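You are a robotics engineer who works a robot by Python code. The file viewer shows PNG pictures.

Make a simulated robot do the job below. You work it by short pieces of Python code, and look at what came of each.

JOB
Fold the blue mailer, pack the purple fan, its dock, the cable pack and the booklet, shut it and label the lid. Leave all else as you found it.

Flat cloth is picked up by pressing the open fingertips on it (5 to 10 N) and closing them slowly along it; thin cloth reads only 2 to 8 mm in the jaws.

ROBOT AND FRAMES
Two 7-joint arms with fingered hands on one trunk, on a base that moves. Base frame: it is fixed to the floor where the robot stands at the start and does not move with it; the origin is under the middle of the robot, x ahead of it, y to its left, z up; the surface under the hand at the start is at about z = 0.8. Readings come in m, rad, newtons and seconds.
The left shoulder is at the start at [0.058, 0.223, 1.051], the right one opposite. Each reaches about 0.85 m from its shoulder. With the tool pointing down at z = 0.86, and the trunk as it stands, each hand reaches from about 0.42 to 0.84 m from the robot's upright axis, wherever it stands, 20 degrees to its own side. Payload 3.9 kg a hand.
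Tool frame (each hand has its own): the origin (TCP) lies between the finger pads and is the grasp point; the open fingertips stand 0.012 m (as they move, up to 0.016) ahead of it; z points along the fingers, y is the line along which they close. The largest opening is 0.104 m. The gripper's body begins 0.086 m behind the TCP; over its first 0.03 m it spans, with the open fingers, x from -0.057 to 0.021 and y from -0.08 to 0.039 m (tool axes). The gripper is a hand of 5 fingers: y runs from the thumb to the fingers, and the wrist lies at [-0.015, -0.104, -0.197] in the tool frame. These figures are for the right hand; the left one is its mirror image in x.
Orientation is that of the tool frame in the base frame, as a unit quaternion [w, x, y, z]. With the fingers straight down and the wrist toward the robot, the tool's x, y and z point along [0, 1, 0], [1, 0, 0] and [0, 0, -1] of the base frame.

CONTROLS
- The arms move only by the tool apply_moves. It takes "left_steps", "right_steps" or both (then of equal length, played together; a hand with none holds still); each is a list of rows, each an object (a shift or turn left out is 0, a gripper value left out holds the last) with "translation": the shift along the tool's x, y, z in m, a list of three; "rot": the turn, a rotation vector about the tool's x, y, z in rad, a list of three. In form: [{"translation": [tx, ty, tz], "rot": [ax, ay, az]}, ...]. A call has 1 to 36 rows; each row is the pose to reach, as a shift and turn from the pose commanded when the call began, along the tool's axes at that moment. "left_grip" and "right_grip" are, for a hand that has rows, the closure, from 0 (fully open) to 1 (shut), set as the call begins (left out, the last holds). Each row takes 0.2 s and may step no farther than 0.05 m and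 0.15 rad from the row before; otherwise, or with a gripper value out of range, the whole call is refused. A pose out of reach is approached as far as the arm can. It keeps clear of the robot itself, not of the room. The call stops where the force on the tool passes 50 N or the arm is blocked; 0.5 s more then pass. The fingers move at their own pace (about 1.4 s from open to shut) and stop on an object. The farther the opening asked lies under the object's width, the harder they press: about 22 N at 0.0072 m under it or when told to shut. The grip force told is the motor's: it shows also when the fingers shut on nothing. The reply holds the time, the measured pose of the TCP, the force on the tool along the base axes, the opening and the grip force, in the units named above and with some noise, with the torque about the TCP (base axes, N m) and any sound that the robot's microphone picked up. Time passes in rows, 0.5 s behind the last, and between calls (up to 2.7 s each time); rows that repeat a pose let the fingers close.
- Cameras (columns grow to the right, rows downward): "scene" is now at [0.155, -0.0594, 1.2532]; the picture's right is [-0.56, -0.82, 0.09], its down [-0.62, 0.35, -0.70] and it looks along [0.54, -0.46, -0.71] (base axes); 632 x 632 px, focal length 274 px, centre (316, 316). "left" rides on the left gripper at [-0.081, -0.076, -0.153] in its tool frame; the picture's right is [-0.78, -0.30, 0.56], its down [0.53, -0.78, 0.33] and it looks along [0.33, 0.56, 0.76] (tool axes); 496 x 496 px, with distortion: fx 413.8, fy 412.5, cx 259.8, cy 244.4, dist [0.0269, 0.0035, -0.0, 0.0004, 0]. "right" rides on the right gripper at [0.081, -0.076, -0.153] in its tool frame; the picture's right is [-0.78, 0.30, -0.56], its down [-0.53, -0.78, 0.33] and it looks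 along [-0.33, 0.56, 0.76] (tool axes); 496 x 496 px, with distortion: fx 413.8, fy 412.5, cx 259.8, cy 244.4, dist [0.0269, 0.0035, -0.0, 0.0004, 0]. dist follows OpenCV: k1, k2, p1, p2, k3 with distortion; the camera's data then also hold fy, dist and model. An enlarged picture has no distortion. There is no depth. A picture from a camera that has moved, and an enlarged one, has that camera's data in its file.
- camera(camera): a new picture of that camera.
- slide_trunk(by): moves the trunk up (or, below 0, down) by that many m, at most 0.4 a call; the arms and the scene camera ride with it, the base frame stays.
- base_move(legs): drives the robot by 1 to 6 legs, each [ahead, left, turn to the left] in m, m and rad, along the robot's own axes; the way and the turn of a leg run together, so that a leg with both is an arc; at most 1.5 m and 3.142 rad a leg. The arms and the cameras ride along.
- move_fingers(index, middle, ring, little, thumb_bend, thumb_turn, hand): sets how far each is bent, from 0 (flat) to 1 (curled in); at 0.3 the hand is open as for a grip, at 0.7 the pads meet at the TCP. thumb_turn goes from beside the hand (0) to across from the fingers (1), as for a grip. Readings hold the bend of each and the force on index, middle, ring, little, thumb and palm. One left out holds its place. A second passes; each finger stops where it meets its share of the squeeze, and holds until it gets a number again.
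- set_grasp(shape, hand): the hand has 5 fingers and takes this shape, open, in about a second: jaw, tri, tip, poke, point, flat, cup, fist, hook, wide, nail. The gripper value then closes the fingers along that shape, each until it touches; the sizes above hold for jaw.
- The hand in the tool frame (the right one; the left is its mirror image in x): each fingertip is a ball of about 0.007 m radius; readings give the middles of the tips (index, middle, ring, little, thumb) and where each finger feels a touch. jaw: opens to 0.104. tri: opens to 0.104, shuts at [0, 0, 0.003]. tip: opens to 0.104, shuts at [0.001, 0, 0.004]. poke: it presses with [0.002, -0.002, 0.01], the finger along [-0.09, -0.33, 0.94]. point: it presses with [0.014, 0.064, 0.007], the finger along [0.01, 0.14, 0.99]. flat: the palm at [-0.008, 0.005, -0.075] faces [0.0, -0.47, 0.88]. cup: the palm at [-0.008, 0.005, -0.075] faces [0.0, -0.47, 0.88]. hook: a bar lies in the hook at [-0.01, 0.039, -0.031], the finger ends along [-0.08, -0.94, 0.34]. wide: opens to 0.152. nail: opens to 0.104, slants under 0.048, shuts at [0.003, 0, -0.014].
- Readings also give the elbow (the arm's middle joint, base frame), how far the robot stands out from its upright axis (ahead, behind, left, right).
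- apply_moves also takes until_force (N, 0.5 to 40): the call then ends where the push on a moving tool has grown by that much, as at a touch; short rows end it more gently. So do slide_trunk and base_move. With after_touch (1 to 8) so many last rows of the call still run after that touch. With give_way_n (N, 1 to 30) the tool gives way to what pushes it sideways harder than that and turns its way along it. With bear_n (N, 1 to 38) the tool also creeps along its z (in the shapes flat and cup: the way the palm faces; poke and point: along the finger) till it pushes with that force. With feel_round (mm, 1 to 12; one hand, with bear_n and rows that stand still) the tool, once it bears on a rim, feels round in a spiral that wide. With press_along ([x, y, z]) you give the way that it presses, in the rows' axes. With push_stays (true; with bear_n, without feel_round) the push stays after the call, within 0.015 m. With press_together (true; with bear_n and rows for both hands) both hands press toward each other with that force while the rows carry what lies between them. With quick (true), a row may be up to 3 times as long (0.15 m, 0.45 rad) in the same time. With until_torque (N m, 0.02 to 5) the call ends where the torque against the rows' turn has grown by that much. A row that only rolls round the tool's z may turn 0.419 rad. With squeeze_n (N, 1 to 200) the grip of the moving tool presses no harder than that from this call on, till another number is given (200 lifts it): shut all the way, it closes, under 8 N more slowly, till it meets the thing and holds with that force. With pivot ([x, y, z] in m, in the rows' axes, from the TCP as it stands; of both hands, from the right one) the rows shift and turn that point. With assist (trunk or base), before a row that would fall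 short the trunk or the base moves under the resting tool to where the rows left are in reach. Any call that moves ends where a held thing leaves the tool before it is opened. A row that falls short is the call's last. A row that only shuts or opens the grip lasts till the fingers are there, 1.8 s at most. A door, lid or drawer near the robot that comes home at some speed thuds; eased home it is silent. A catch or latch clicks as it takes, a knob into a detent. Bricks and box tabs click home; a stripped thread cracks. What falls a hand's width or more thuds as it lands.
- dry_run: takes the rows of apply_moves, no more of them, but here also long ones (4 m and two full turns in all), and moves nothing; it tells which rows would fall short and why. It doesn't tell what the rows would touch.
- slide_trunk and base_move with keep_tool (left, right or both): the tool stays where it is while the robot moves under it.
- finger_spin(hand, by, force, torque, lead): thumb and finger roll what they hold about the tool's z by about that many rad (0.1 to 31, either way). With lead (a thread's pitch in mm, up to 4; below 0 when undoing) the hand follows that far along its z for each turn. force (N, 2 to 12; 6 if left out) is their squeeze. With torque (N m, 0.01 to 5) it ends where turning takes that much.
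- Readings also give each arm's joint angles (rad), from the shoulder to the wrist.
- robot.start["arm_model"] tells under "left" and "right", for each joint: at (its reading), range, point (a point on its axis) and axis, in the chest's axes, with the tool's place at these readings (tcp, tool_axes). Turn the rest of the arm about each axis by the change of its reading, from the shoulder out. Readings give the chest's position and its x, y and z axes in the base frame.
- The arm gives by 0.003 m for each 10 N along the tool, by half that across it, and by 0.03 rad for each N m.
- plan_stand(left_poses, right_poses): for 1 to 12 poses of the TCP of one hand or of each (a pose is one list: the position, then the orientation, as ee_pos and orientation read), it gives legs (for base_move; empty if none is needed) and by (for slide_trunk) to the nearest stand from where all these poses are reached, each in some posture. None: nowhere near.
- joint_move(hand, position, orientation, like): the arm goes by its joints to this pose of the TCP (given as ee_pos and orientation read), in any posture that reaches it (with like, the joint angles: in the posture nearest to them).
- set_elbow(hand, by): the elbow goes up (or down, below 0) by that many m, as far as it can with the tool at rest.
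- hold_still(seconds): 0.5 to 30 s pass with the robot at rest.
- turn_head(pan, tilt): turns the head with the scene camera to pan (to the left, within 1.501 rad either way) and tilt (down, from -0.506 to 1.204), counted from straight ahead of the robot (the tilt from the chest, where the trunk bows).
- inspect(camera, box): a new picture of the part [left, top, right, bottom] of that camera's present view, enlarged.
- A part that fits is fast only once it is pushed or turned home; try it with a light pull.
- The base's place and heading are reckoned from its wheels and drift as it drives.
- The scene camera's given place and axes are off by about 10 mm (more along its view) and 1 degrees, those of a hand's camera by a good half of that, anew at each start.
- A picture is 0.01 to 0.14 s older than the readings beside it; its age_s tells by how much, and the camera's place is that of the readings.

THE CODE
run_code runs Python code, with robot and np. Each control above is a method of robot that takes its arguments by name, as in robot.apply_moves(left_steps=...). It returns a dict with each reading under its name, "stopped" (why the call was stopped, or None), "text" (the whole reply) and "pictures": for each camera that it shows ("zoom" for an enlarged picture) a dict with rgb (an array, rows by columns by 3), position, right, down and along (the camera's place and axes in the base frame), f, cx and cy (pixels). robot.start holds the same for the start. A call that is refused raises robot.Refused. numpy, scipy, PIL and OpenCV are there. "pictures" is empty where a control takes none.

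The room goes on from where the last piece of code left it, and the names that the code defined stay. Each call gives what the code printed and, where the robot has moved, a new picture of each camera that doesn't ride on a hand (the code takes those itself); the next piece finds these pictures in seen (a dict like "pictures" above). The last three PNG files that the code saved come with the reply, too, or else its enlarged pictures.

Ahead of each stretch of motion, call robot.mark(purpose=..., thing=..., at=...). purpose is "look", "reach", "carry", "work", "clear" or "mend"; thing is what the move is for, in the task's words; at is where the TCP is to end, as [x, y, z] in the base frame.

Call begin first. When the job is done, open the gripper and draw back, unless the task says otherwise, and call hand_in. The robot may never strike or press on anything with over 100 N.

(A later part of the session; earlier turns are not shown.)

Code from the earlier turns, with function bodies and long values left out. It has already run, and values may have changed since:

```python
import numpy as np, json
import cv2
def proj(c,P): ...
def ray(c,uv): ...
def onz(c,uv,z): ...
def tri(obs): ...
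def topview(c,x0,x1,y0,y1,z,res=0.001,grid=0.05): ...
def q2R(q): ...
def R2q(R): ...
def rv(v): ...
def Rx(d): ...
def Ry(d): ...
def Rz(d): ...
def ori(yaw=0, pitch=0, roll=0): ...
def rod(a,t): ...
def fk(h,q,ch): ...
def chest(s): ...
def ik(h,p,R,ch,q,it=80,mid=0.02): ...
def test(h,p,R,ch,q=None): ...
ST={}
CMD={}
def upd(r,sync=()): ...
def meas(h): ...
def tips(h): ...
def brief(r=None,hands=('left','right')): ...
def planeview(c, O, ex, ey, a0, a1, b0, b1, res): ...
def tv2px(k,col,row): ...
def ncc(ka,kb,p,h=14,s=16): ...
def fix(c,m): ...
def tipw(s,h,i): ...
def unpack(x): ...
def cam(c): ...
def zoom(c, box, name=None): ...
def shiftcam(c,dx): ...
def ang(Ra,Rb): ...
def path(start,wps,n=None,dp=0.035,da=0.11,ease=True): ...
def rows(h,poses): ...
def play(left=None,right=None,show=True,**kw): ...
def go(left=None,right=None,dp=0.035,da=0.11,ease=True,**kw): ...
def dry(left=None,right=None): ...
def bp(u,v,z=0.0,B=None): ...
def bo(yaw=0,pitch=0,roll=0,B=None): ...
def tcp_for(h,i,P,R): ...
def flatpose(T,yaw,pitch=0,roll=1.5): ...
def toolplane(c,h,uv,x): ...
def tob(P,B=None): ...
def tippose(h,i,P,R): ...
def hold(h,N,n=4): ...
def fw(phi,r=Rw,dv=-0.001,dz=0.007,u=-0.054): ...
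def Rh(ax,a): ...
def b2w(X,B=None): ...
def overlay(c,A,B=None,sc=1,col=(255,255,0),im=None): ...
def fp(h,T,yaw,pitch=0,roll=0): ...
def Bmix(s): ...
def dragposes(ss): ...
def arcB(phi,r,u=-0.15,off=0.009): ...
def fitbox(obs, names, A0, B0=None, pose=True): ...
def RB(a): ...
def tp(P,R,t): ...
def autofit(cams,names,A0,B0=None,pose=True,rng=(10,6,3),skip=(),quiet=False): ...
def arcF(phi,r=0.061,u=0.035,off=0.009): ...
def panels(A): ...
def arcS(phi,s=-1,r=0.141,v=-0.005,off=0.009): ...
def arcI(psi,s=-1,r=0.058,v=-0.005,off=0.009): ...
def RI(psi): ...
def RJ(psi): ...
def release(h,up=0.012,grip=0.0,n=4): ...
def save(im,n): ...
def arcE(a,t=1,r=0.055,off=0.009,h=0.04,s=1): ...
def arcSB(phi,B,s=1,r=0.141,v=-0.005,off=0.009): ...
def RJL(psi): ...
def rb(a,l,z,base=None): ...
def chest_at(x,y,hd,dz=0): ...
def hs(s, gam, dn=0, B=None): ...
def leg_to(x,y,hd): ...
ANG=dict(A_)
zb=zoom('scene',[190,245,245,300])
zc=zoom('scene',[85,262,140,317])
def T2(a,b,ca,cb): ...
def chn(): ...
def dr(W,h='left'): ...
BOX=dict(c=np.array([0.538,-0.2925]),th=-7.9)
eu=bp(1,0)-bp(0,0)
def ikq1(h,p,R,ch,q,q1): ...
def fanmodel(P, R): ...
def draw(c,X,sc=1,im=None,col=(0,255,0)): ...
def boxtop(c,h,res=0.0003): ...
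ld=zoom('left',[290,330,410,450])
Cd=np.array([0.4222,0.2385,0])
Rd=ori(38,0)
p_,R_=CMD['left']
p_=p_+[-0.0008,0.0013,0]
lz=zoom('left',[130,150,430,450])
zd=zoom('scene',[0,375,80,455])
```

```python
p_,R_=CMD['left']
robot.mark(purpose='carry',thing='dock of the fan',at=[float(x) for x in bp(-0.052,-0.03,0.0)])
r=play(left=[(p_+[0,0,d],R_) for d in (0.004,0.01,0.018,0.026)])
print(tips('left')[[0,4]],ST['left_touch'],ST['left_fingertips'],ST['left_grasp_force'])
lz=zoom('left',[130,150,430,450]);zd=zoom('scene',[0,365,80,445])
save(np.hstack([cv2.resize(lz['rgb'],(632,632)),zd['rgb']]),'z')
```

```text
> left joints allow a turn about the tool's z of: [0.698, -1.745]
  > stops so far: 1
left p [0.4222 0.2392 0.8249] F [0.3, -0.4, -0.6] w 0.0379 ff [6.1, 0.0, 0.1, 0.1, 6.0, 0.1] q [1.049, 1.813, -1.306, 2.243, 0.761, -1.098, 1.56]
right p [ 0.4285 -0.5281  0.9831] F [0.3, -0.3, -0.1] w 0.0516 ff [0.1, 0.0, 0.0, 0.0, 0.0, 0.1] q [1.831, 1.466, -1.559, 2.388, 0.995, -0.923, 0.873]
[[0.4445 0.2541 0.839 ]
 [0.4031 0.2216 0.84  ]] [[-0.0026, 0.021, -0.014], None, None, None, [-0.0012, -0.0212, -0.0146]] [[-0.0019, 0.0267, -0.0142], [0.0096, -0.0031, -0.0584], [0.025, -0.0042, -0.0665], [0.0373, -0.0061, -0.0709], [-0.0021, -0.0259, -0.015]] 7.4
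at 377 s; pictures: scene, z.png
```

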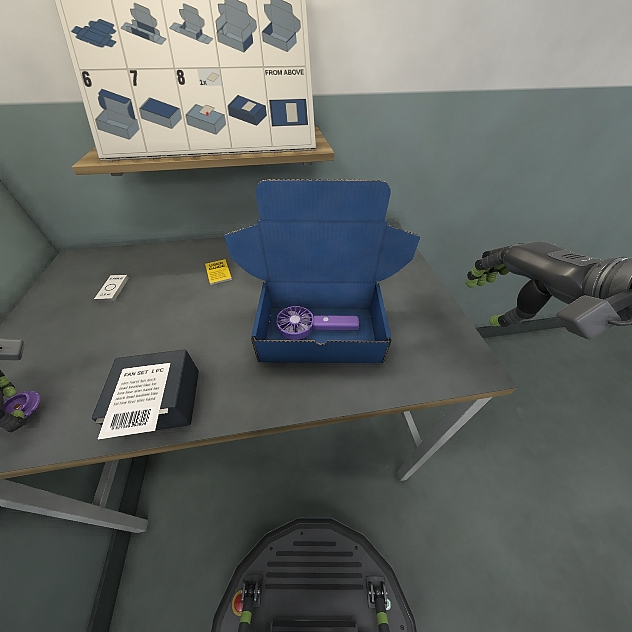

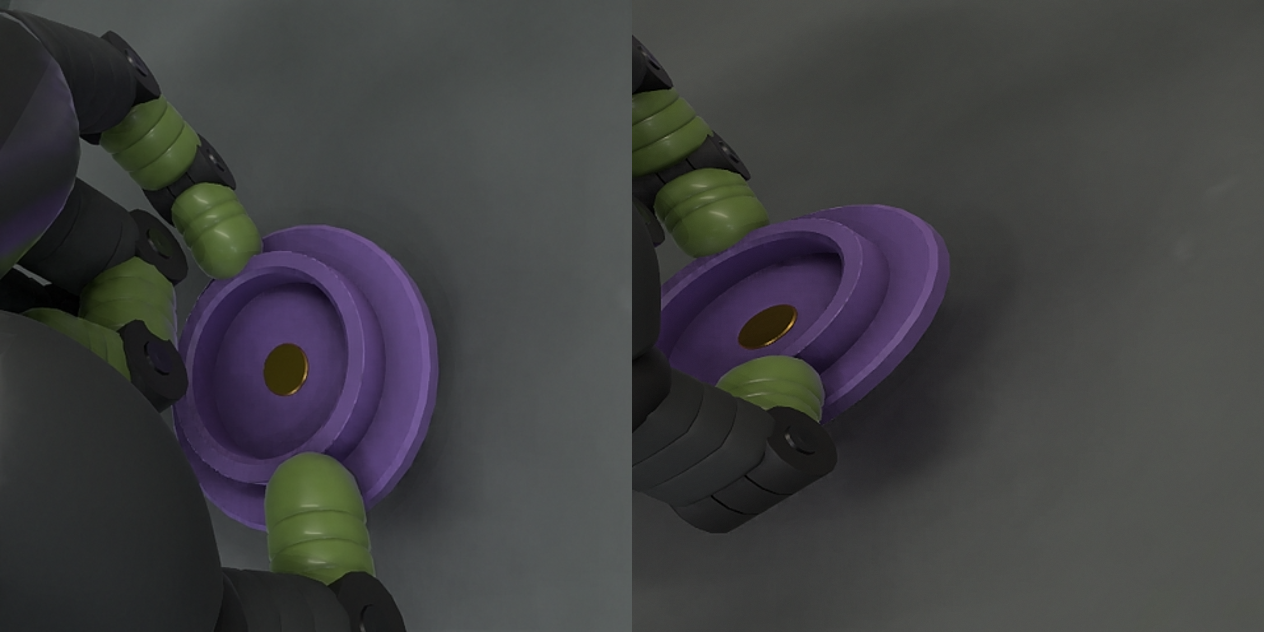

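```python
CMD['left']=meas('left')
W=[(np.array([0.445,0.215,0.868]),ori(28,0)),(np.array([0.50,0.125,0.905]),ori(5,0)),(np.array([0.53,0.02,0.912]),ori(-20,0))]
r=go(left=W,dp=0.028);print(ST['left_elbow'])
Rdp=bo(-70,0)
W2=[(bp(0.12,-0.02,0.108),bo(-45,0)),(bp(-0.02,-0.027,0.098),bo(-66,0)),(bp(-0.05,-0.03,0.07),Rdp)]
if not r['stopped'] and ST['left_joint angles'][1]<1.5:
    P_=path(CMD['left'],W2,None,dp=0.028);s=dr(P_+[(bp(-0.05,-0.03,-0.002),Rdp)]);print(s)
    ch=chn();q=np.array(ST['left_joint angles']);ez=[]
    for p_,R_ in P_+[(bp(-0.05,-0.03,h),Rdp) for h in (0.04,0.0)]:
        q,e1,e2,ps=ik('left',p_,R_,ch,q,it=20,mid=0.0);ez.append(ps[3])
    print(np.round(ez[::3],3),np.round(ez[-1],3))
    if 'every' in s and min(e[2] for e in ez[:-2])>0.98:
        r=play(left=P_);print(ST['left_elbow'])
lz=cam('left');z=zoom('scene',[226,220,406,400])
save(np.hstack([overlay(lz,ANG,BOX,632/496),overlay(z,ANG,BOX)]),'z')
```

```text
> left joints allow a turn about the tool's z of: [3.491, -2.443]
  > stops so far: 1
left p [0.5287 0.0207 0.9085] F [-0.5, 0.2, -1.2] w 0.0375 ff [5.9, 0.0, 0.0, 0.0, 6.0, 0.0] q [1.25, 1.269, -1.019, 2.096, 1.168, -1.197, 0.607]
right p [ 0.4295 -0.5273  0.9833] F [-0.1, -1.3, 0.1] w 0.0516 ff [0.0, 0.0, 0.0, 0.0, 0.0, 0.0] q [1.831, 1.466, -1.559, 2.386, 0.993, -0.923, 0.873]
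[0.2349, 0.2927, 1.0556]
every row is in reach
[[0.255 0.287 1.048]
 [0.301 0.251 1.033]
 [0.348 0.197 1.023]
 [0.385 0.131 1.018]
 [0.402 0.072 1.014]
 [0.398 0.049 0.986]] [0.39  0.05  0.967]
  > left joints allow a turn about the tool's z of: [1.745, -3.142]
  > stops so far: 1
left p [ 0.5015 -0.3408  0.8693] F [0.0, -0.4, -0.7] w 0.0374 ff [5.8, 0.1, 0.1, 0.0, 5.7, 0.0] q [1.361, 0.316, -1.218, 1.602, 1.283, -1.171, -0.035]
right p [ 0.43   -0.5289  0.9817] F [-0.7, 0.2, 0.3] w 0.0516 ff [0.0, 0.1, 0.0, 0.0, 0.0, 0.1] q [1.831, 1.464, -1.559, 2.388, 0.993, -0.925, 0.874]
[0.4045, 0.0475, 0.9968]
at 384 s; pictures: scene, z.png
```

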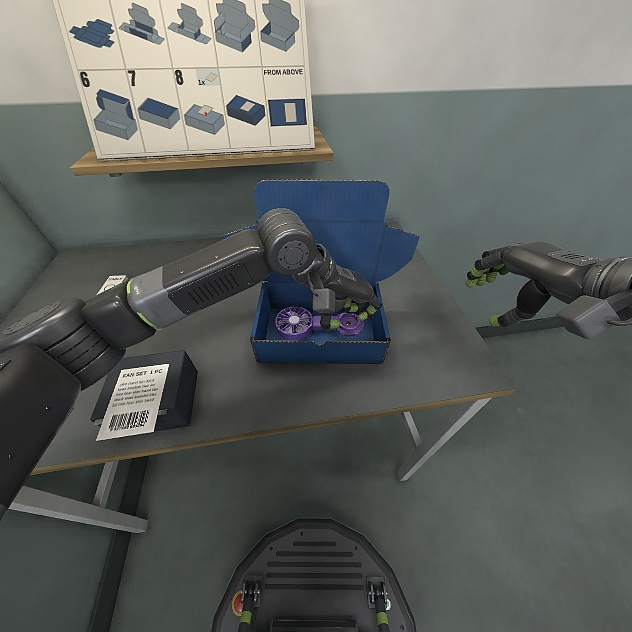

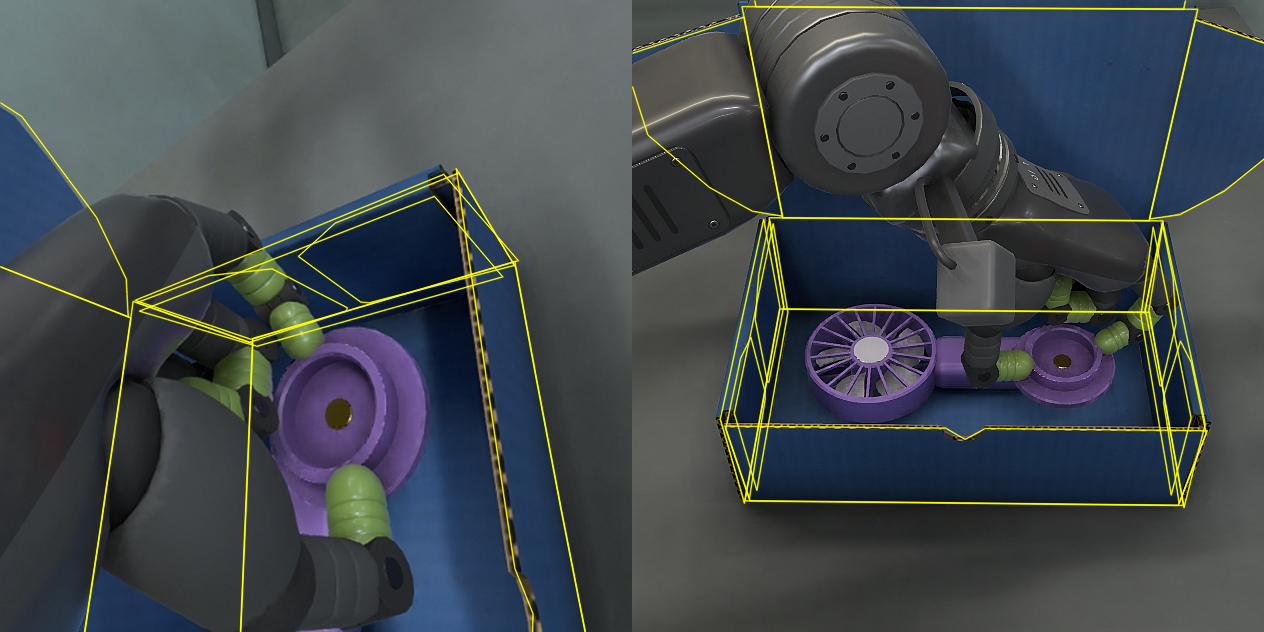

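```python
r=upd(robot.set_elbow(hand='left',by=0.05));print(ST['left_elbow'],meas('left')[0]-CMD['left'][0])
r=go(left=[(bp(-0.046,-0.029,0.04),Rdp),(bp(-0.046,-0.03,0.008),Rdp)],dp=0.018,show=False);print(tob(meas('left')[0]),ST['left_force'],r['stopped'])
r=play(left=[(bp(-0.046,-0.03,h),Rdp) for h in (0.004,0.0005,-0.003)],until_force=2.0)
print(tob(meas('left')[0]),ST['left_elbow'])
robot.mark(purpose='clear',thing='dock of the fan',at=[float(x) for x in bp(0.1,-0.02,0.13)])
p_,R_=CMD['left']
r=play(left=[(p_,R_)]*2+path(CMD['left'],[(p_+[0,0,0.035]+eu*0.003,R_),(bp(-0.025,-0.025,0.095),bo(-64,0)),(bp(0.10,-0.02,0.125),bo(-42,0)),(np.array([0.56,0.03,0.93]),ori(-20,0))],None,dp=0.035),left_grip=0.5,squeeze_n=200)
print(ST['left_elbow'])
cl=cam('left');z=zoom('scene',[226,220,406,400])
save(np.hstack([cv2.resize(cl['rgb'],(632,632)),overlay(z,ANG,BOX)]),'l')
```

```text
[0.4098, 0.0576, 1.0459] [-0.0001 -0.0028 -0.003 ]
[[-0.0461 -0.0294  0.0038]] [-0.2, -0.1, -0.1] None
STOPPED: stopped in row 3 (left hand): the force on the tool changed by as much as was asked; the commanded pose now lies on the row's line, as far along as the tool got
  > left joints allow a turn about the tool's z of: [1.745, -3.142]
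  > stops so far: 1
  > stopped in row 3 (left hand): the force on the tool changed by as much as was asked; the commanded pose now lies on the row's line, as far along as the tool got
left p [ 0.5022 -0.3348  0.8012] F [-0.1, -0.7, 0.7] w 0.0376 ff [6.7, 0.0, 0.0, 0.0, 6.2, 0.1] q [1.415, 0.363, -1.497, 1.569, 1.339, -0.899, -0.035]
right p [ 0.4299 -0.529   0.9816] F [-0.4, -0.3, 0.3] w 0.0516 ff [0.0, 0.0, 0.0, 0.1, 0.0, 0.0] q [1.831, 1.464, -1.559, 2.388, 0.993, -0.925, 0.874]
[[-0.0468 -0.0296 -0.0016]] [0.4031, 0.0591, 1.013]
  > left joints allow a turn about the tool's z of: [3.142, -2.618]
  > stops so far: 1
left p [0.5597 0.0307 0.9327] F [-0.8, -1.1, 0.4] w 0.0524 ff [0.0, 0.0, 0.1, 0.0, 0.0, 0.0] q [1.573, 1.251, -1.318, 1.962, 1.278, -1.148, 0.538]
right p [ 0.4299 -0.5297  0.9815] F [-0.6, -0.1, 0.3] w 0.0516 ff [0.0, 0.1, 0.0, 0.0, 0.1, 0.0] q [1.831, 1.466, -1.559, 2.386, 0.995, -0.923, 0.873]
[0.2509, 0.2903, 1.0855]
at 392 s; pictures: scene, l.png
```

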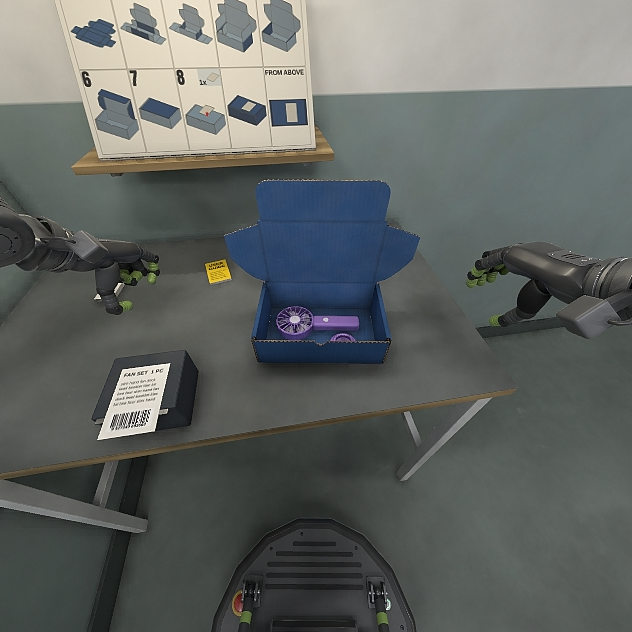

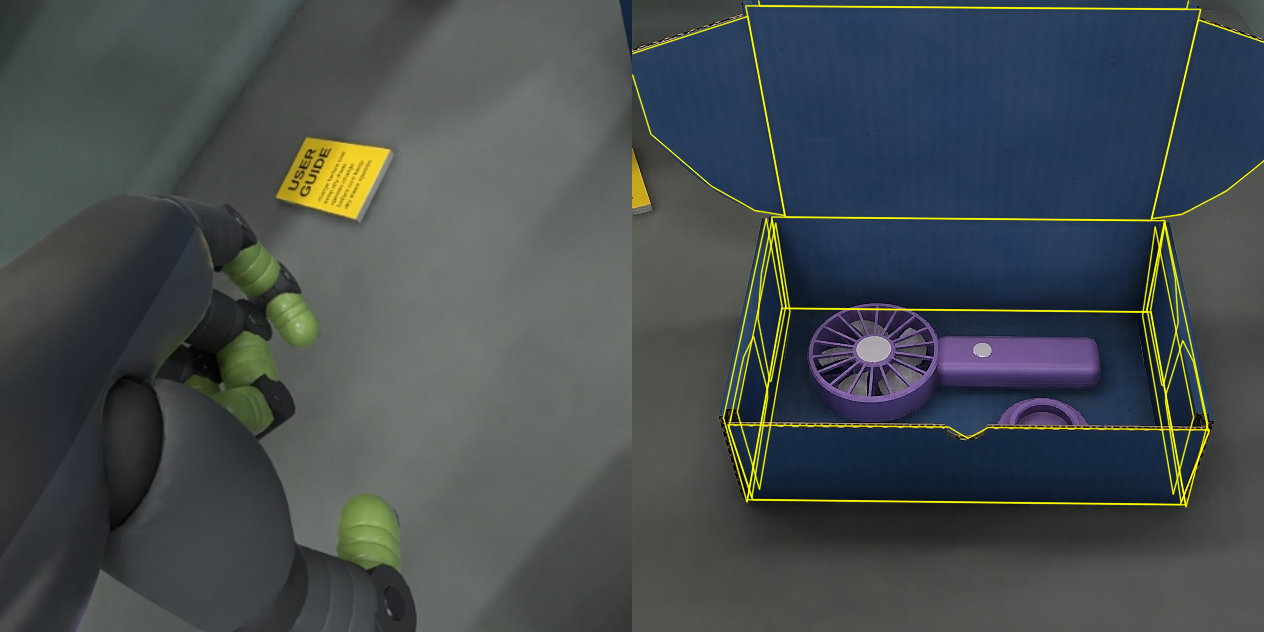

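```python
cs=cam('scene')
print('shelf',[onz(cs,a,z_) for a in [(73,168),(333,156)] for z_ in (1.10,1.11)])
Pc=np.array([0.7455,0.2145,0.8115]);Rc=ori(-3.5,0)
robot.mark(purpose='reach',thing='cable pack',at=[float(x) for x in Pc])
W=[(np.array([0.67,0.15,0.90]),ori(-10,0)),(Pc+[-0.003,-0.003,0.04],Rc)]
P_=path(CMD['left'],W,None,dp=0.035);print(dr(P_+[(Pc,Rc)]))
r=upd(robot.set_grasp(shape='tri',hand='left'))
r=play(left=P_,left_grip=0.0);print(ST['left_elbow'],meas('left')[0]-CMD['left'][0],tips('left')[[0,1,4]])
cl=cam('left')
save(np.hstack([cv2.resize(cl['rgb'],(600,600)),topview(cl,0.67,0.82,0.15,0.28,0.8125,0.00025,0.05),topview(zc,0.67,0.82,0.15,0.28,0.8125,0.00025,0.05)]),'t')
```

```text
shelf [array([0.7067, 0.1104, 1.1   ]), array([0.6753, 0.0905, 1.11  ]), array([ 0.7117, -0.3343,  1.1   ]), array([ 0.68  , -0.3285,  1.11  ])]
every row is in reach
  > left joints allow a turn about the tool's z of: [0.349, -1.396]
  > stops so far: 1
left p [0.7439 0.2141 0.8526] F [-0.7, -0.1, 0.3] w 0.1008 ff [0.1, 0.1, 0.0, 0.1, 0.0, 0.0] q [1.517, 0.904, -1.353, 0.792, 1.478, -0.908, -0.066]
right p [ 0.4311 -0.5281  0.9818] F [0.3, 0.3, -0.1] w 0.0516 ff [0.1, 0.0, 0.1, 0.1, 0.0, 0.0] q [1.838, 1.468, -1.553, 2.388, 1.004, -0.929, 0.869]
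[0.3351, 0.2195, 1.0603] [0.0014 0.0026 0.0011] [[0.8011 0.2025 0.8508]
 [0.8035 0.2191 0.8483]
 [0.6848 0.2174 0.8504]]
at 397 s; pictures: scene, t.png
```

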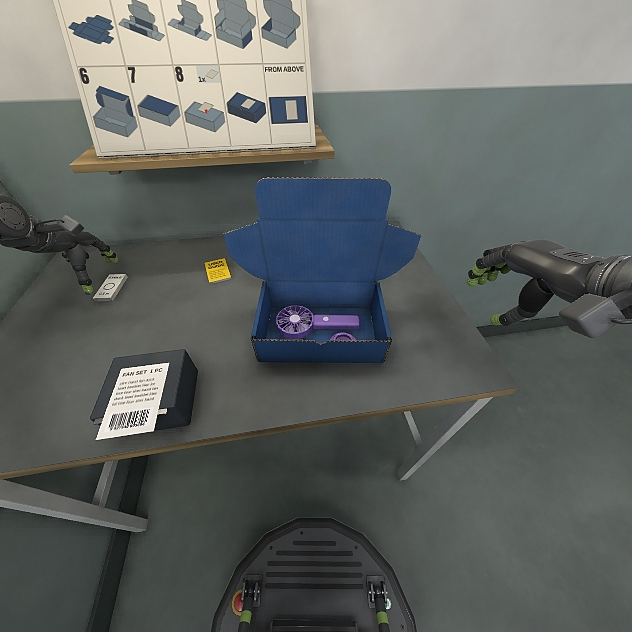

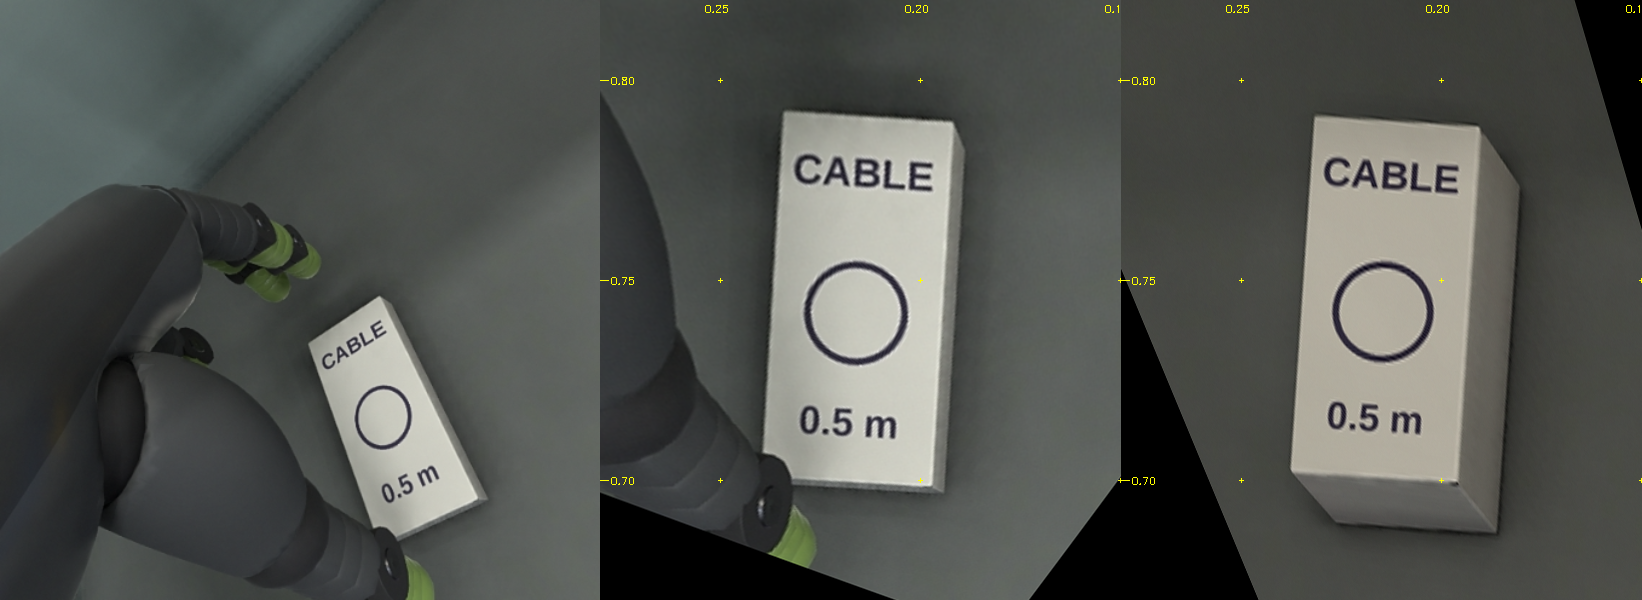

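```python
p_,R_=CMD['left'];d=np.array([0.7457,0.215,0.8118])-meas('left')[0]
r=play(left=[(p_+[d[0],d[1],d[2]*k],R_) for k in (0.3,0.65,0.9,1.0)],show=False);print(meas('left')[0],tips('left')[[0,1,4]],ST['left_force'],ST['left_finger forces'])
r=play(left=[CMD['left']],left_grip=1.0,squeeze_n=10)
print(ST['left_touch'],tips('left')[[0,1,4]])
if 0.08<ST['left_gripper_width']<0.097:
    robot.mark(purpose='carry',thing='cable pack',at=[float(x) for x in bp(0.043,-0.044,0.012)])
    p_,R_=CMD['left']
    r=play(left=[(p_+[-dx,-dx,dz],R_) for dx,dz in ((0,0.006),(0.001,0.016),(0.005,0.03))])
    print(ST['left_touch'])
cl=cam('left');save(cv2.resize(cl['rgb'],(744,744)),'l')
```

```text
[0.7448 0.2152 0.8106] [[0.802  0.2036 0.8089]
 [0.8044 0.2202 0.8064]
 [0.6857 0.2185 0.8083]] [-0.7, 0.4, 1.7] [0.0, 1.7, 0.0, 0.1, 0.1, 0.1]
  > left joints allow a turn about the tool's z of: [0.349, -1.396]
  > stops so far: 1
left p [0.7455 0.2156 0.8117] F [1.0, -0.4, 3.1] w 0.0858 ff [0.6, 2.8, 0.0, 0.0, 0.7, 0.1] q [1.433, 0.876, -1.332, 0.745, 1.492, -0.829, -0.101]
right p [ 0.4312 -0.5285  0.9816] F [-0.5, 0.8, -0.2] w 0.0516 ff [0.1, 0.0, 0.1, 0.1, 0.0, 0.0] q [1.836, 1.466, -1.553, 2.388, 1.004, -0.927, 0.869]
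[[-0.0079, 0.0429, 0.0026], [0.0109, 0.0505, 0.0116], None, None, [0.0001, -0.0474, -0.0017]] [[0.793  0.2043 0.8089]
 [0.7962 0.2217 0.8087]
 [0.6908 0.2189 0.809 ]]
  > left joints allow a turn about the tool's z of: [0.349, -1.396]
  > stops so far: 1
left p [0.7394 0.2084 0.8378] F [-0.3, 0.1, -0.6] w 0.086 ff [5.7, 4.4, 0.0, 0.0, 10.2, 0.1] q [1.477, 0.916, -1.333, 0.836, 1.447, -0.888, -0.028]
right p [ 0.4312 -0.5282  0.9818] F [0.2, -0.6, 0.2] w 0.0516 ff [0.0, 0.0, 0.0, 0.1, 0.0, 0.0] q [1.838, 1.466, -1.553, 2.388, 1.004, -0.929, 0.869]
[[-0.0081, 0.0416, 0.004], [0.0094, 0.0434, 0.004], None, None, [0.0, -0.0466, -0.0012]]
at 400 s; pictures: scene, l.png
```

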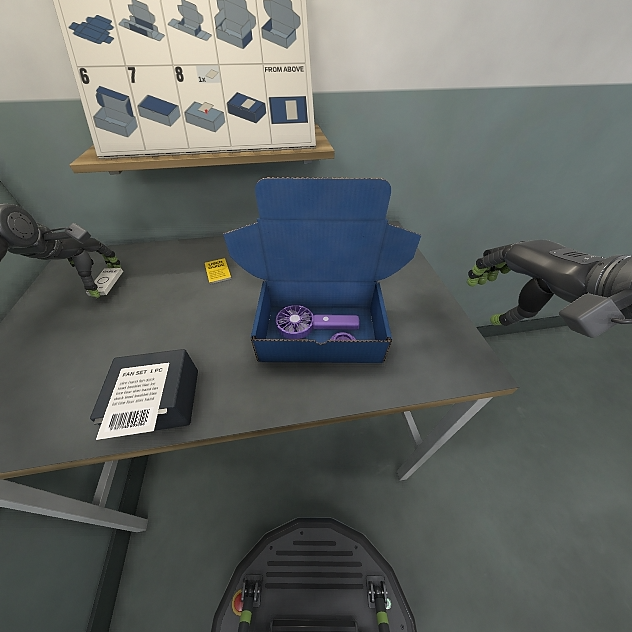

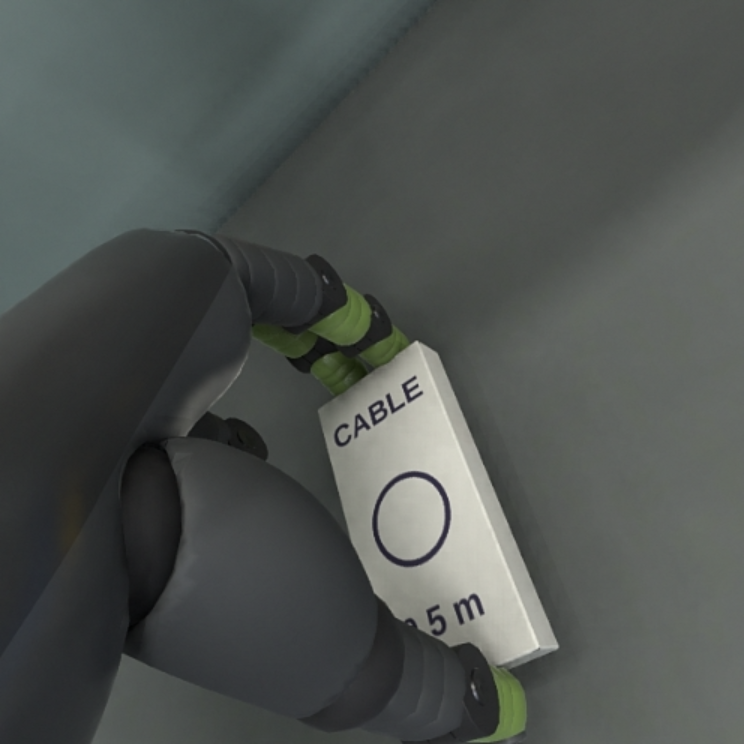

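```python
Rcp=bo(-90,0)
W=[(np.array([0.655,0.125,0.895]),ori(-26,0)),(np.array([0.555,-0.03,0.922]),ori(-60,0)),(bp(0.125,-0.038,0.112),bo(-80,0)),(bp(0.05,-0.043,0.10),Rcp),(bp(0.041,-0.044,0.07),Rcp)]
P_=path(CMD['left'],W,None,dp=0.033);s=dr(P_+[(bp(0.041,-0.044,0.011),Rcp)]);print(s)
def elb(P_,h='left'):
    ch=chn();q=np.array(ST[h+'_joint angles']);ez=[]
    for p_,R_ in P_:
        q,e1,e2,ps=ik(h,p_,R_,ch,q,it=20,mid=0.0);ez.append(np.r_[ps[3],q[1]])
    return np.array(ez)
ez=elb(P_+[(bp(0.041,-0.044,h),Rcp) for h in (0.04,0.011)]);print(np.round(ez[::3],3),ez[-1])
if 'every' in s and ez[:,2].min()>0.975 and ez[:,3].max()<1.45:
    r=play(left=P_);print(ST['left_elbow'],tob(meas('left')[0]))
lz=cam('left');z=zoom('scene',[226,220,406,400])
B_,A_=autofit([z,lz],['back','lid','front'],dict(ANG),BOX,rng=(8,4))
save(np.hstack([overlay(lz,ANG,BOX,632/496),overlay(z,ANG,BOX)]),'z')
```

```text
every row is in reach
[[0.32  0.24  1.054 0.979]
 [0.288 0.269 1.065 1.115]
 [0.272 0.281 1.07  1.177]
 [0.282 0.274 1.071 1.14 ]
 [0.322 0.24  1.064 0.977]
 [0.368 0.182 1.056 0.751]
 [0.394 0.127 1.047 0.564]
 [0.388 0.123 1.008 0.55 ]] [0.3877 0.1234 1.0076 0.5495]
  > left joints allow a turn about the tool's z of: [2.443, -3.316]
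  > stops so far: 1
left p [ 0.5005 -0.2452  0.8722] F [0.8, 0.6, -0.4] w 0.0859 ff [5.8, 4.3, 0.1, 0.0, 10.0, 0.0] q [1.491, 0.574, -1.367, 1.632, 1.763, -1.122, -0.607]
right p [ 0.4301 -0.53    0.9826] F [0.4, 0.2, -0.8] w 0.0516 ff [0.0, 0.0, 0.1, 0.1, 0.0, 0.0] q [1.833, 1.466, -1.557, 2.388, 0.997, -0.923, 0.871]
[0.3898, 0.1265, 1.0434] [[ 0.0417 -0.0436  0.0694]]
{'c': array([ 0.5379, -0.2908]), 'th': -7.63} {'back': 88.2, 'lid': 5.6, 'front': 85.1, 'sideR': 92.4, 'sideL': 90.0, 'earBR': 90.0, 'earFR': 90.0, 'inR': 180.0, 'earBL': 90.0, 'earFL': 90.0, 'inL': 180.0} 317 med 0.55
at 405 s; pictures: scene, z.png
```

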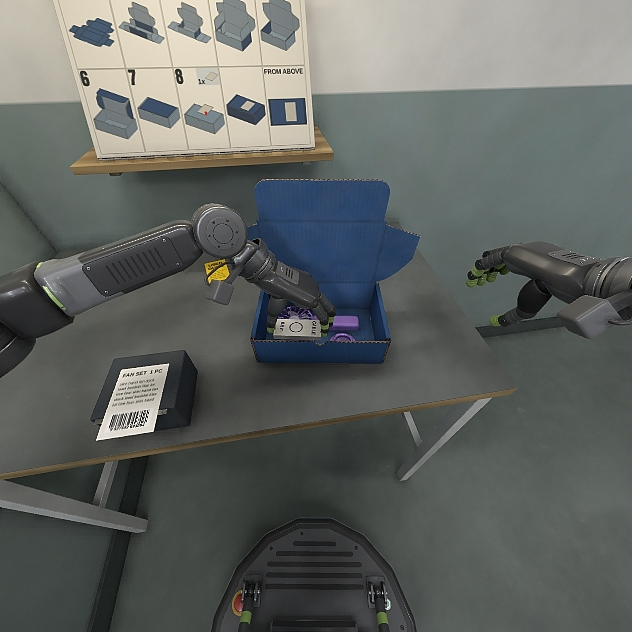

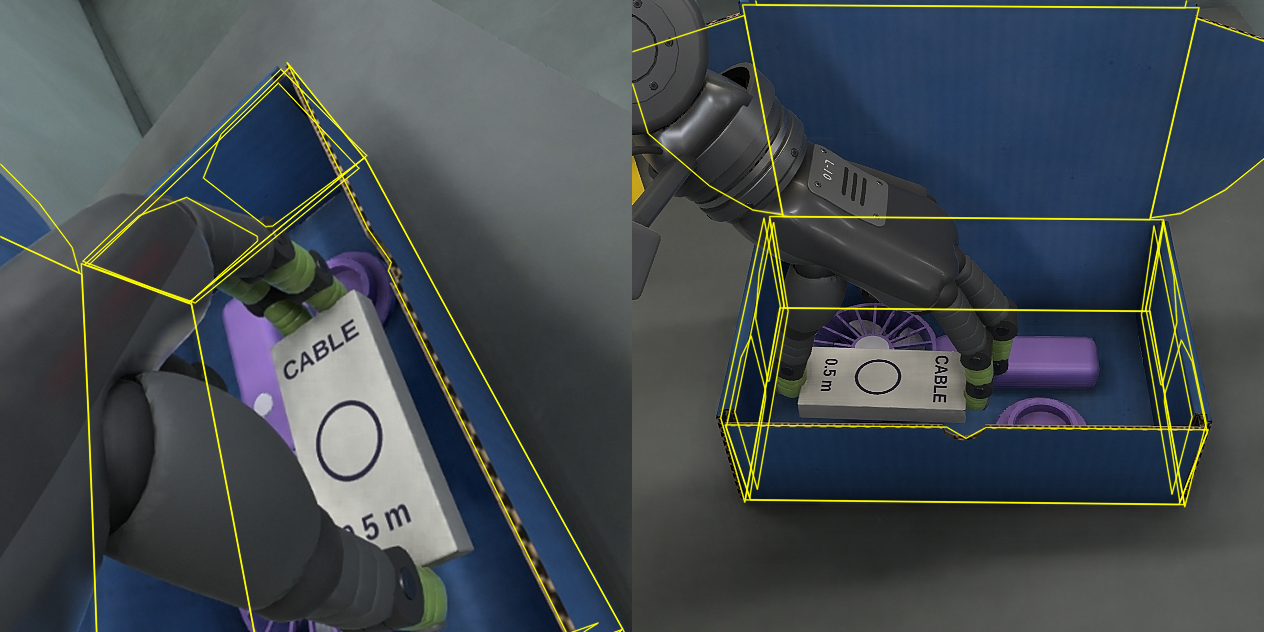

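```python
r=go(left=[(bp(0.042,-0.0445,0.04),Rcp),(bp(0.042,-0.0445,0.019),Rcp)],dp=0.018,show=False);print(tob(meas('left')[0]),ST['left_force'],r['stopped'])
r=play(left=[(bp(0.042,-0.0445,h),Rcp) for h in (0.0155,0.0125,0.010)],until_force=2.0)
print(tob(meas('left')[0]),ST['left_elbow'])
robot.mark(purpose='clear',thing='cable pack',at=[0.58,0.03,0.92])
p_,R_=CMD['left']
r=play(left=[(p_+[0,0,0.001],R_)]+path(CMD['left'],[(p_+[0,0,0.035],R_),(bp(0.048,-0.04,0.10),bo(-88,0,3)),(bp(0.15,-0.035,0.125),bo(-80,0,10)),(np.array([0.585,0.03,0.915]),ori(-76,0,20))],None,dp=0.035),left_grip=0.04,squeeze_n=200)
print(ST['left_elbow'])
cl=cam('left');z=zoom('scene',[226,220,406,400])
save(np.hstack([cv2.resize(cl['rgb'],(632,632)),overlay(z,ANG,BOX)]),'l')
Cb=np.array([0.7842,-0.043,0.8077]);tn=np.array([-0.001,0,-0.0105])
for ro in (20,28,35):
    Rb=ori(-74.3,0,ro);print(ro,dr([tp(Cb+[-0.06,0.05,0.05],Rb,tn),tp(Cb+[0,0,0.02],Rb,tn),tp(Cb-[0,0,0.004],Rb,tn)]));test('left',*tp(Cb,Rb,tn),chn(),ST['left_joint angles'])
```

```text
[[ 0.0442 -0.0447  0.017 ]] [-0.2, -0.2, -1.0] None
STOPPED: stopped in row 3 (left hand): the force on the tool changed by as much as was asked; the commanded pose now lies on the row's line, as far along as the tool got
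  > left joints allow a turn about the tool's z of: [2.443, -3.316]
  > stops so far: 1
  > stopped in row 3 (left hand): the force on the tool changed by as much as was asked; the commanded pose now lies on the row's line, as far along as the tool got
left p [ 0.4976 -0.2446  0.8138] F [-0.5, 0.0, 0.6] w 0.0858 ff [5.7, 5.4, 0.0, 0.1, 10.0, 0.0] q [1.384, 0.574, -1.393, 1.616, 1.695, -1.047, -0.658]
right p [ 0.4301 -0.5301  0.9825] F [0.2, -0.1, 0.3] w 0.0516 ff [0.0, 0.1, 0.1, 0.0, 0.0, 0.1] q [1.833, 1.466, -1.557, 2.386, 0.997, -0.923, 0.871]
[[ 0.0419 -0.0466  0.011 ]] [0.3836, 0.1304, 1.0094]
  > left joints allow a turn about the tool's z of: [2.618, -3.142]
  > stops so far: 1
left p [0.587  0.0267 0.9175] F [0.4, -1.3, -0.4] w 0.0974 ff [0.0, 0.1, 0.0, 0.0, 0.1, 0.0] q [1.433, 1.204, -1.204, 1.758, 1.689, -1.016, -0.829]
right p [ 0.4288 -0.5284  0.9826] F [0.7, -0.1, -0.6] w 0.0516 ff [0.0, 0.0, 0.0, 0.0, 0.0, 0.0] q [1.831, 1.466, -1.559, 2.386, 0.995, -0.923, 0.873]
[0.2622, 0.2855, 1.0663]
20 every row is in reach
left [ 0.79 -0.04  0.8 ] err 0.000 0.000 [ 1.41  0.31 -0.82  0.32  1.45 -1.04 -1.52] elbow [0.41 0.05 1.02] wrist [0.71 0.04 0.99]
28 every row is in reach
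left [ 0.79 -0.04  0.8 ] err 0.000 0.000 [ 1.29  0.45 -0.91  0.7   1.42 -0.9  -1.36] elbow [0.39 0.1  0.99] wrist [0.69 0.04 0.98]
35 every row is in reach
left [ 0.79 -0.04  0.8 ] err 0.000 0.000 [ 1.24  0.53 -0.97  0.87  1.37 -0.77 -1.29] elbow [0.38 0.12 0.98] wrist [0.67 0.03 0.97]
at 413 s; pictures: scene, l.png
```

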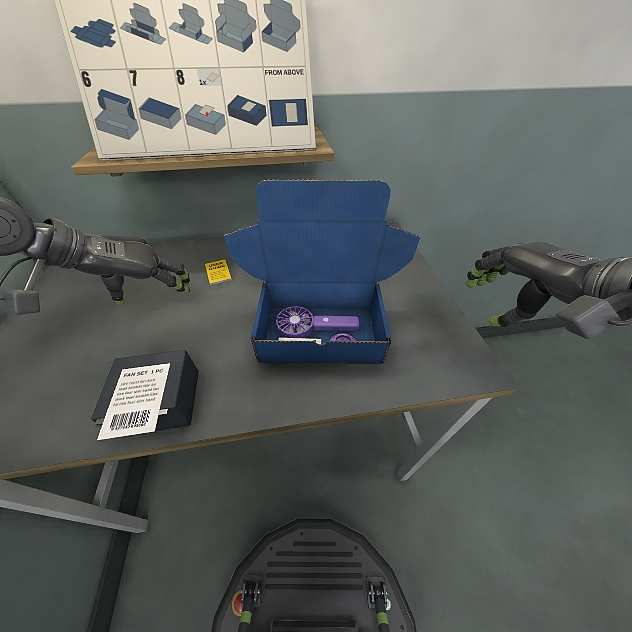

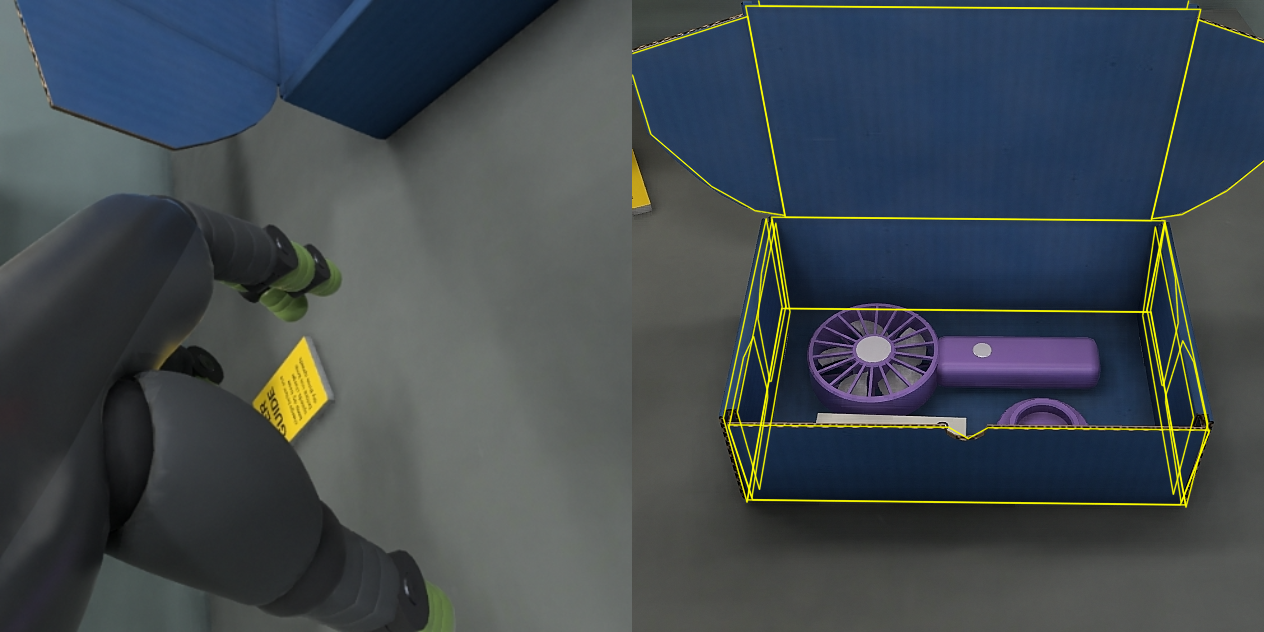

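```python
Rb=ori(-74.3,0,27)
robot.mark(purpose='reach',thing='booklet',at=[float(x) for x in tp(Cb,Rb,tn)[0]])
r=upd(robot.set_grasp(shape='nail',hand='left'))
W=[tp([0.675,0.005,0.86],ori(-75,0,25),tn),tp([0.745,-0.028,0.836],Rb,tn),tp(Cb+[0,0,0.021],Rb,tn)]
P_=path(CMD['left'],W,None,dp=0.028);ez=elb(P_);print(ez[-1])
r=play(left=P_,left_grip=0.37);print(ST['left_elbow'],ST['left_fingertips'],tips('left')[[0,4]],tips('left')[[0,4]].mean(0))
cl=cam('left');lz=zoom('left',[120,120,470,470])
save(np.hstack([cv2.resize(lz['rgb'],(600,600)),topview(cl,0.71,0.86,-0.11,0.02,0.807,0.00025,0.05),topview(zb,0.71,0.86,-0.11,0.02,0.807,0.00025,0.05)]),'t')
```

```text
[0.394  0.1089 1.0206 0.5031]
  > left joints allow a turn about the tool's z of: [0.175, -0.349]
  > stops so far: 1
left p [ 0.7929 -0.0411  0.8224] F [-0.3, 0.2, -0.7] w 0.0688 ff [0.1, 0.0, 0.0, 0.1, 0.0, 0.0] q [1.435, 0.497, -1.225, 0.684, 1.686, -0.866, -1.342]
right p [ 0.4297 -0.5285  0.9814] F [-0.1, -0.5, 0.4] w 0.0516 ff [0.0, 0.0, 0.0, 0.0, 0.1, 0.0] q [1.836, 1.468, -1.553, 2.389, 1.002, -0.927, 0.869]
[0.3961, 0.107, 1.0247] [[-0.0011, 0.0268, 0.0008], [0.0081, -0.0017, -0.0583], [0.025, -0.0041, -0.066], [0.0379, -0.0066, -0.0701], [-0.0007, -0.0268, 0.0011]] [[ 0.7995 -0.0671  0.8209]
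 [ 0.7856 -0.0153  0.8214]] [ 0.7925 -0.0412  0.8211]
Traceback (most recent call last):
  File "code155", line 9, in <module>
    save(np.hstack([cv2.resize(lz['rgb'],(600,600)),topview(cl,0.71,0.86,-0.11,0.02,0.807,0.00025,0.05),topview(zb,0.71,0.86,-0.11,0.02,0.807,0.00025,0.05)]),'t')
         ~~~~~~~~~^^^^^^^^^^^^^^^^^^^^^^^^^^^^^^^^^^^^^^^^^^^^^^^^^^^^^^^^^^^^^^^^^^^^^^^^^^^^^^^^^^^^^^^^^^^^^^^^^^^^^^^^^^^^^^^^^^^^^^^^^^^^^^^^^^^^^^^^^^^
ValueError: all the input array dimensions except for the concatenation axis must match exactly, but along dimension 0, the array at index 0 has size 600 and the array at index 1 has size 601
at 417 s; pictures: scene, 823_zoom.png
```

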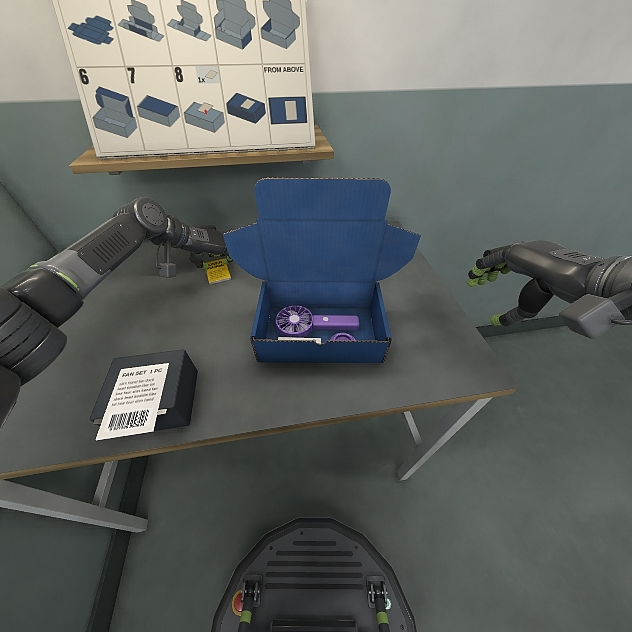

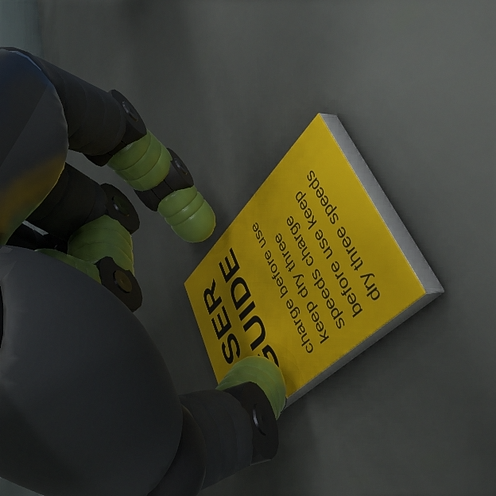

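```python
r=upd(robot.hold_still(seconds=0.5));print(ST['left_fingertips'],ST['left_bend'],ST['left_gripper_width'],ST['left_shape'])
cl=cam('left');lz=zoom('left',[120,120,470,470]);zs=zoom('scene',[180,235,245,300])
def hst(L,H=600): return np.hstack([cv2.resize(i,(int(i.shape[1]*H/i.shape[0]),H)) for i in L])
def dots(c,X,im=None,col=(255,0,0)):
    im=np.ascontiguousarray(c['rgb']).copy() if im is None else im
    for p in proj(c,np.array(X)): cv2.drawMarker(im,(int(round(p[0])),int(round(p[1]))),col,cv2.MARKER_CROSS,9,1)
    return im
save(hst([dots(lz,tips('left')[[0,4]]),dots(zs,tips('left')[[0,4]]),topview(cl,0.71,0.86,-0.11,0.02,0.807,0.00025,0.05)]),'t')
```

```text
[[-0.0011, 0.0268, 0.0008], [0.0081, -0.0017, -0.0583], [0.025, -0.0041, -0.066], [0.0379, -0.0066, -0.0701], [-0.0007, -0.0268, 0.0011]] [0.57, 1.0, 1.0, 1.0, 0.5, 1.0] 0.0688 nail
at 418 s; pictures: scene, t.png
```

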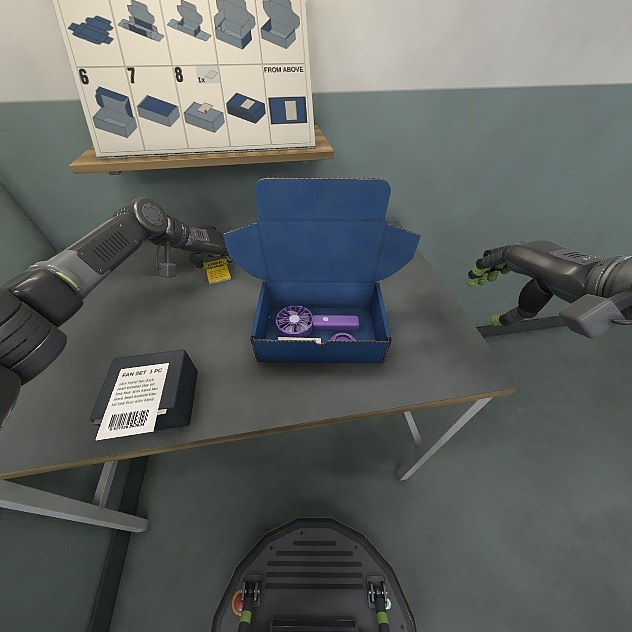

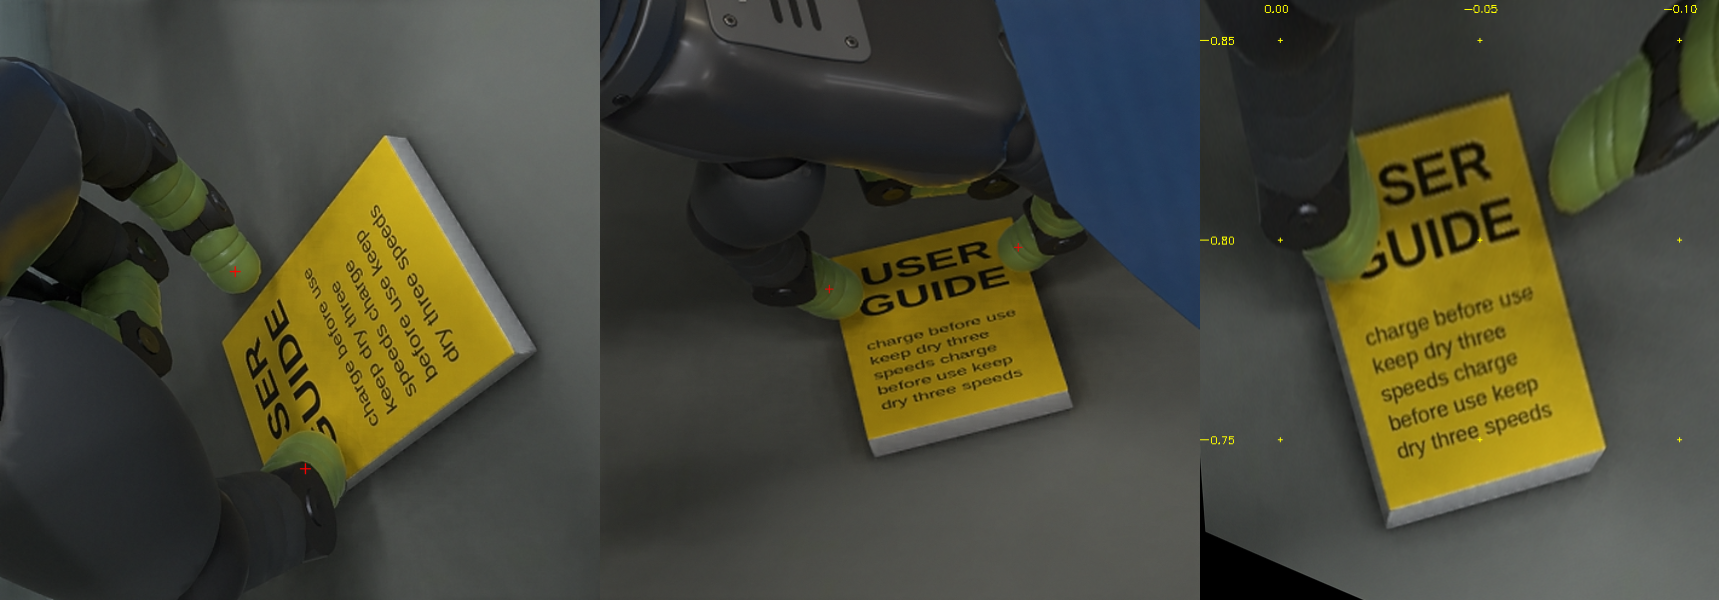

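```python
p_,R_=CMD['left'];d=np.array([0.7845,-0.0422,0.8211])-tips('left')[[0,4]].mean(0)
r=play(left=[(p_+d*0.6,R_),(p_+d,R_),(p_+d-[0,0,0.003],R_)],left_grip=0.19,show=False)
T=tips('left')[[0,4]];print(ST['left_fingertips'][0],ST['left_fingertips'][4],ST['left_gripper_width'],T,T.mean(0))
gap=np.linalg.norm(T[0]-T[1])-0.014;print('gap',gap)
if gap>0.061:
    p_,R_=CMD['left'];d=np.array([0.7845,-0.0422,0.8085])-T.mean(0);dn=[float(x) for x in R_.T@[0,0,-1.]]
    r=play(left=[(p_+d*0.55,R_),(p_+d,R_)]+[(p_+d,R_)]*3,bear_n=3.5,press_along=dn)
    print(tips('left')[[0,4]],ST['left_touch'])
lz=zoom('left',[120,120,470,470]);zs=zoom('scene',[180,235,245,300])
save(hst([dots(lz,tips('left')[[0,4]]),dots(zs,tips('left')[[0,4]])]),'t')
```

```text
[0.0, 0.0491, 0.0049] [0.0003, -0.0502, 0.0032] 0.0814 [[ 0.8005 -0.0902  0.8152]
 [ 0.7736  0.0054  0.8175]] [ 0.787  -0.0424  0.8164]
gap 0.08531500390172674
  > left joints allow a turn about the tool's z of: [0.349, -0.349]
  > stops so far: 1
left p [ 0.7842 -0.0434  0.81  ] F [-0.8, 0.5, 3.4] w 0.0824 ff [2.2, 0.0, 0.1, 0.0, 0.9, 0.0] q [1.395, 0.539, -1.229, 0.778, 1.66, -0.827, -1.292]
right p [ 0.4296 -0.5286  0.9812] F [0.8, 0.5, 0.4] w 0.0516 ff [0.0, 0.0, 0.0, 0.0, 0.0, 0.0] q [1.836, 1.466, -1.555, 2.388, 1.002, -0.927, 0.869]
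[[ 0.7995 -0.0901  0.8055]
 [ 0.7724  0.0054  0.8074]] [[-0.0027, 0.0534, 0.0093], None, None, None, [-0.003, -0.0558, 0.0105]]
at 420 s; pictures: scene, t.png
```

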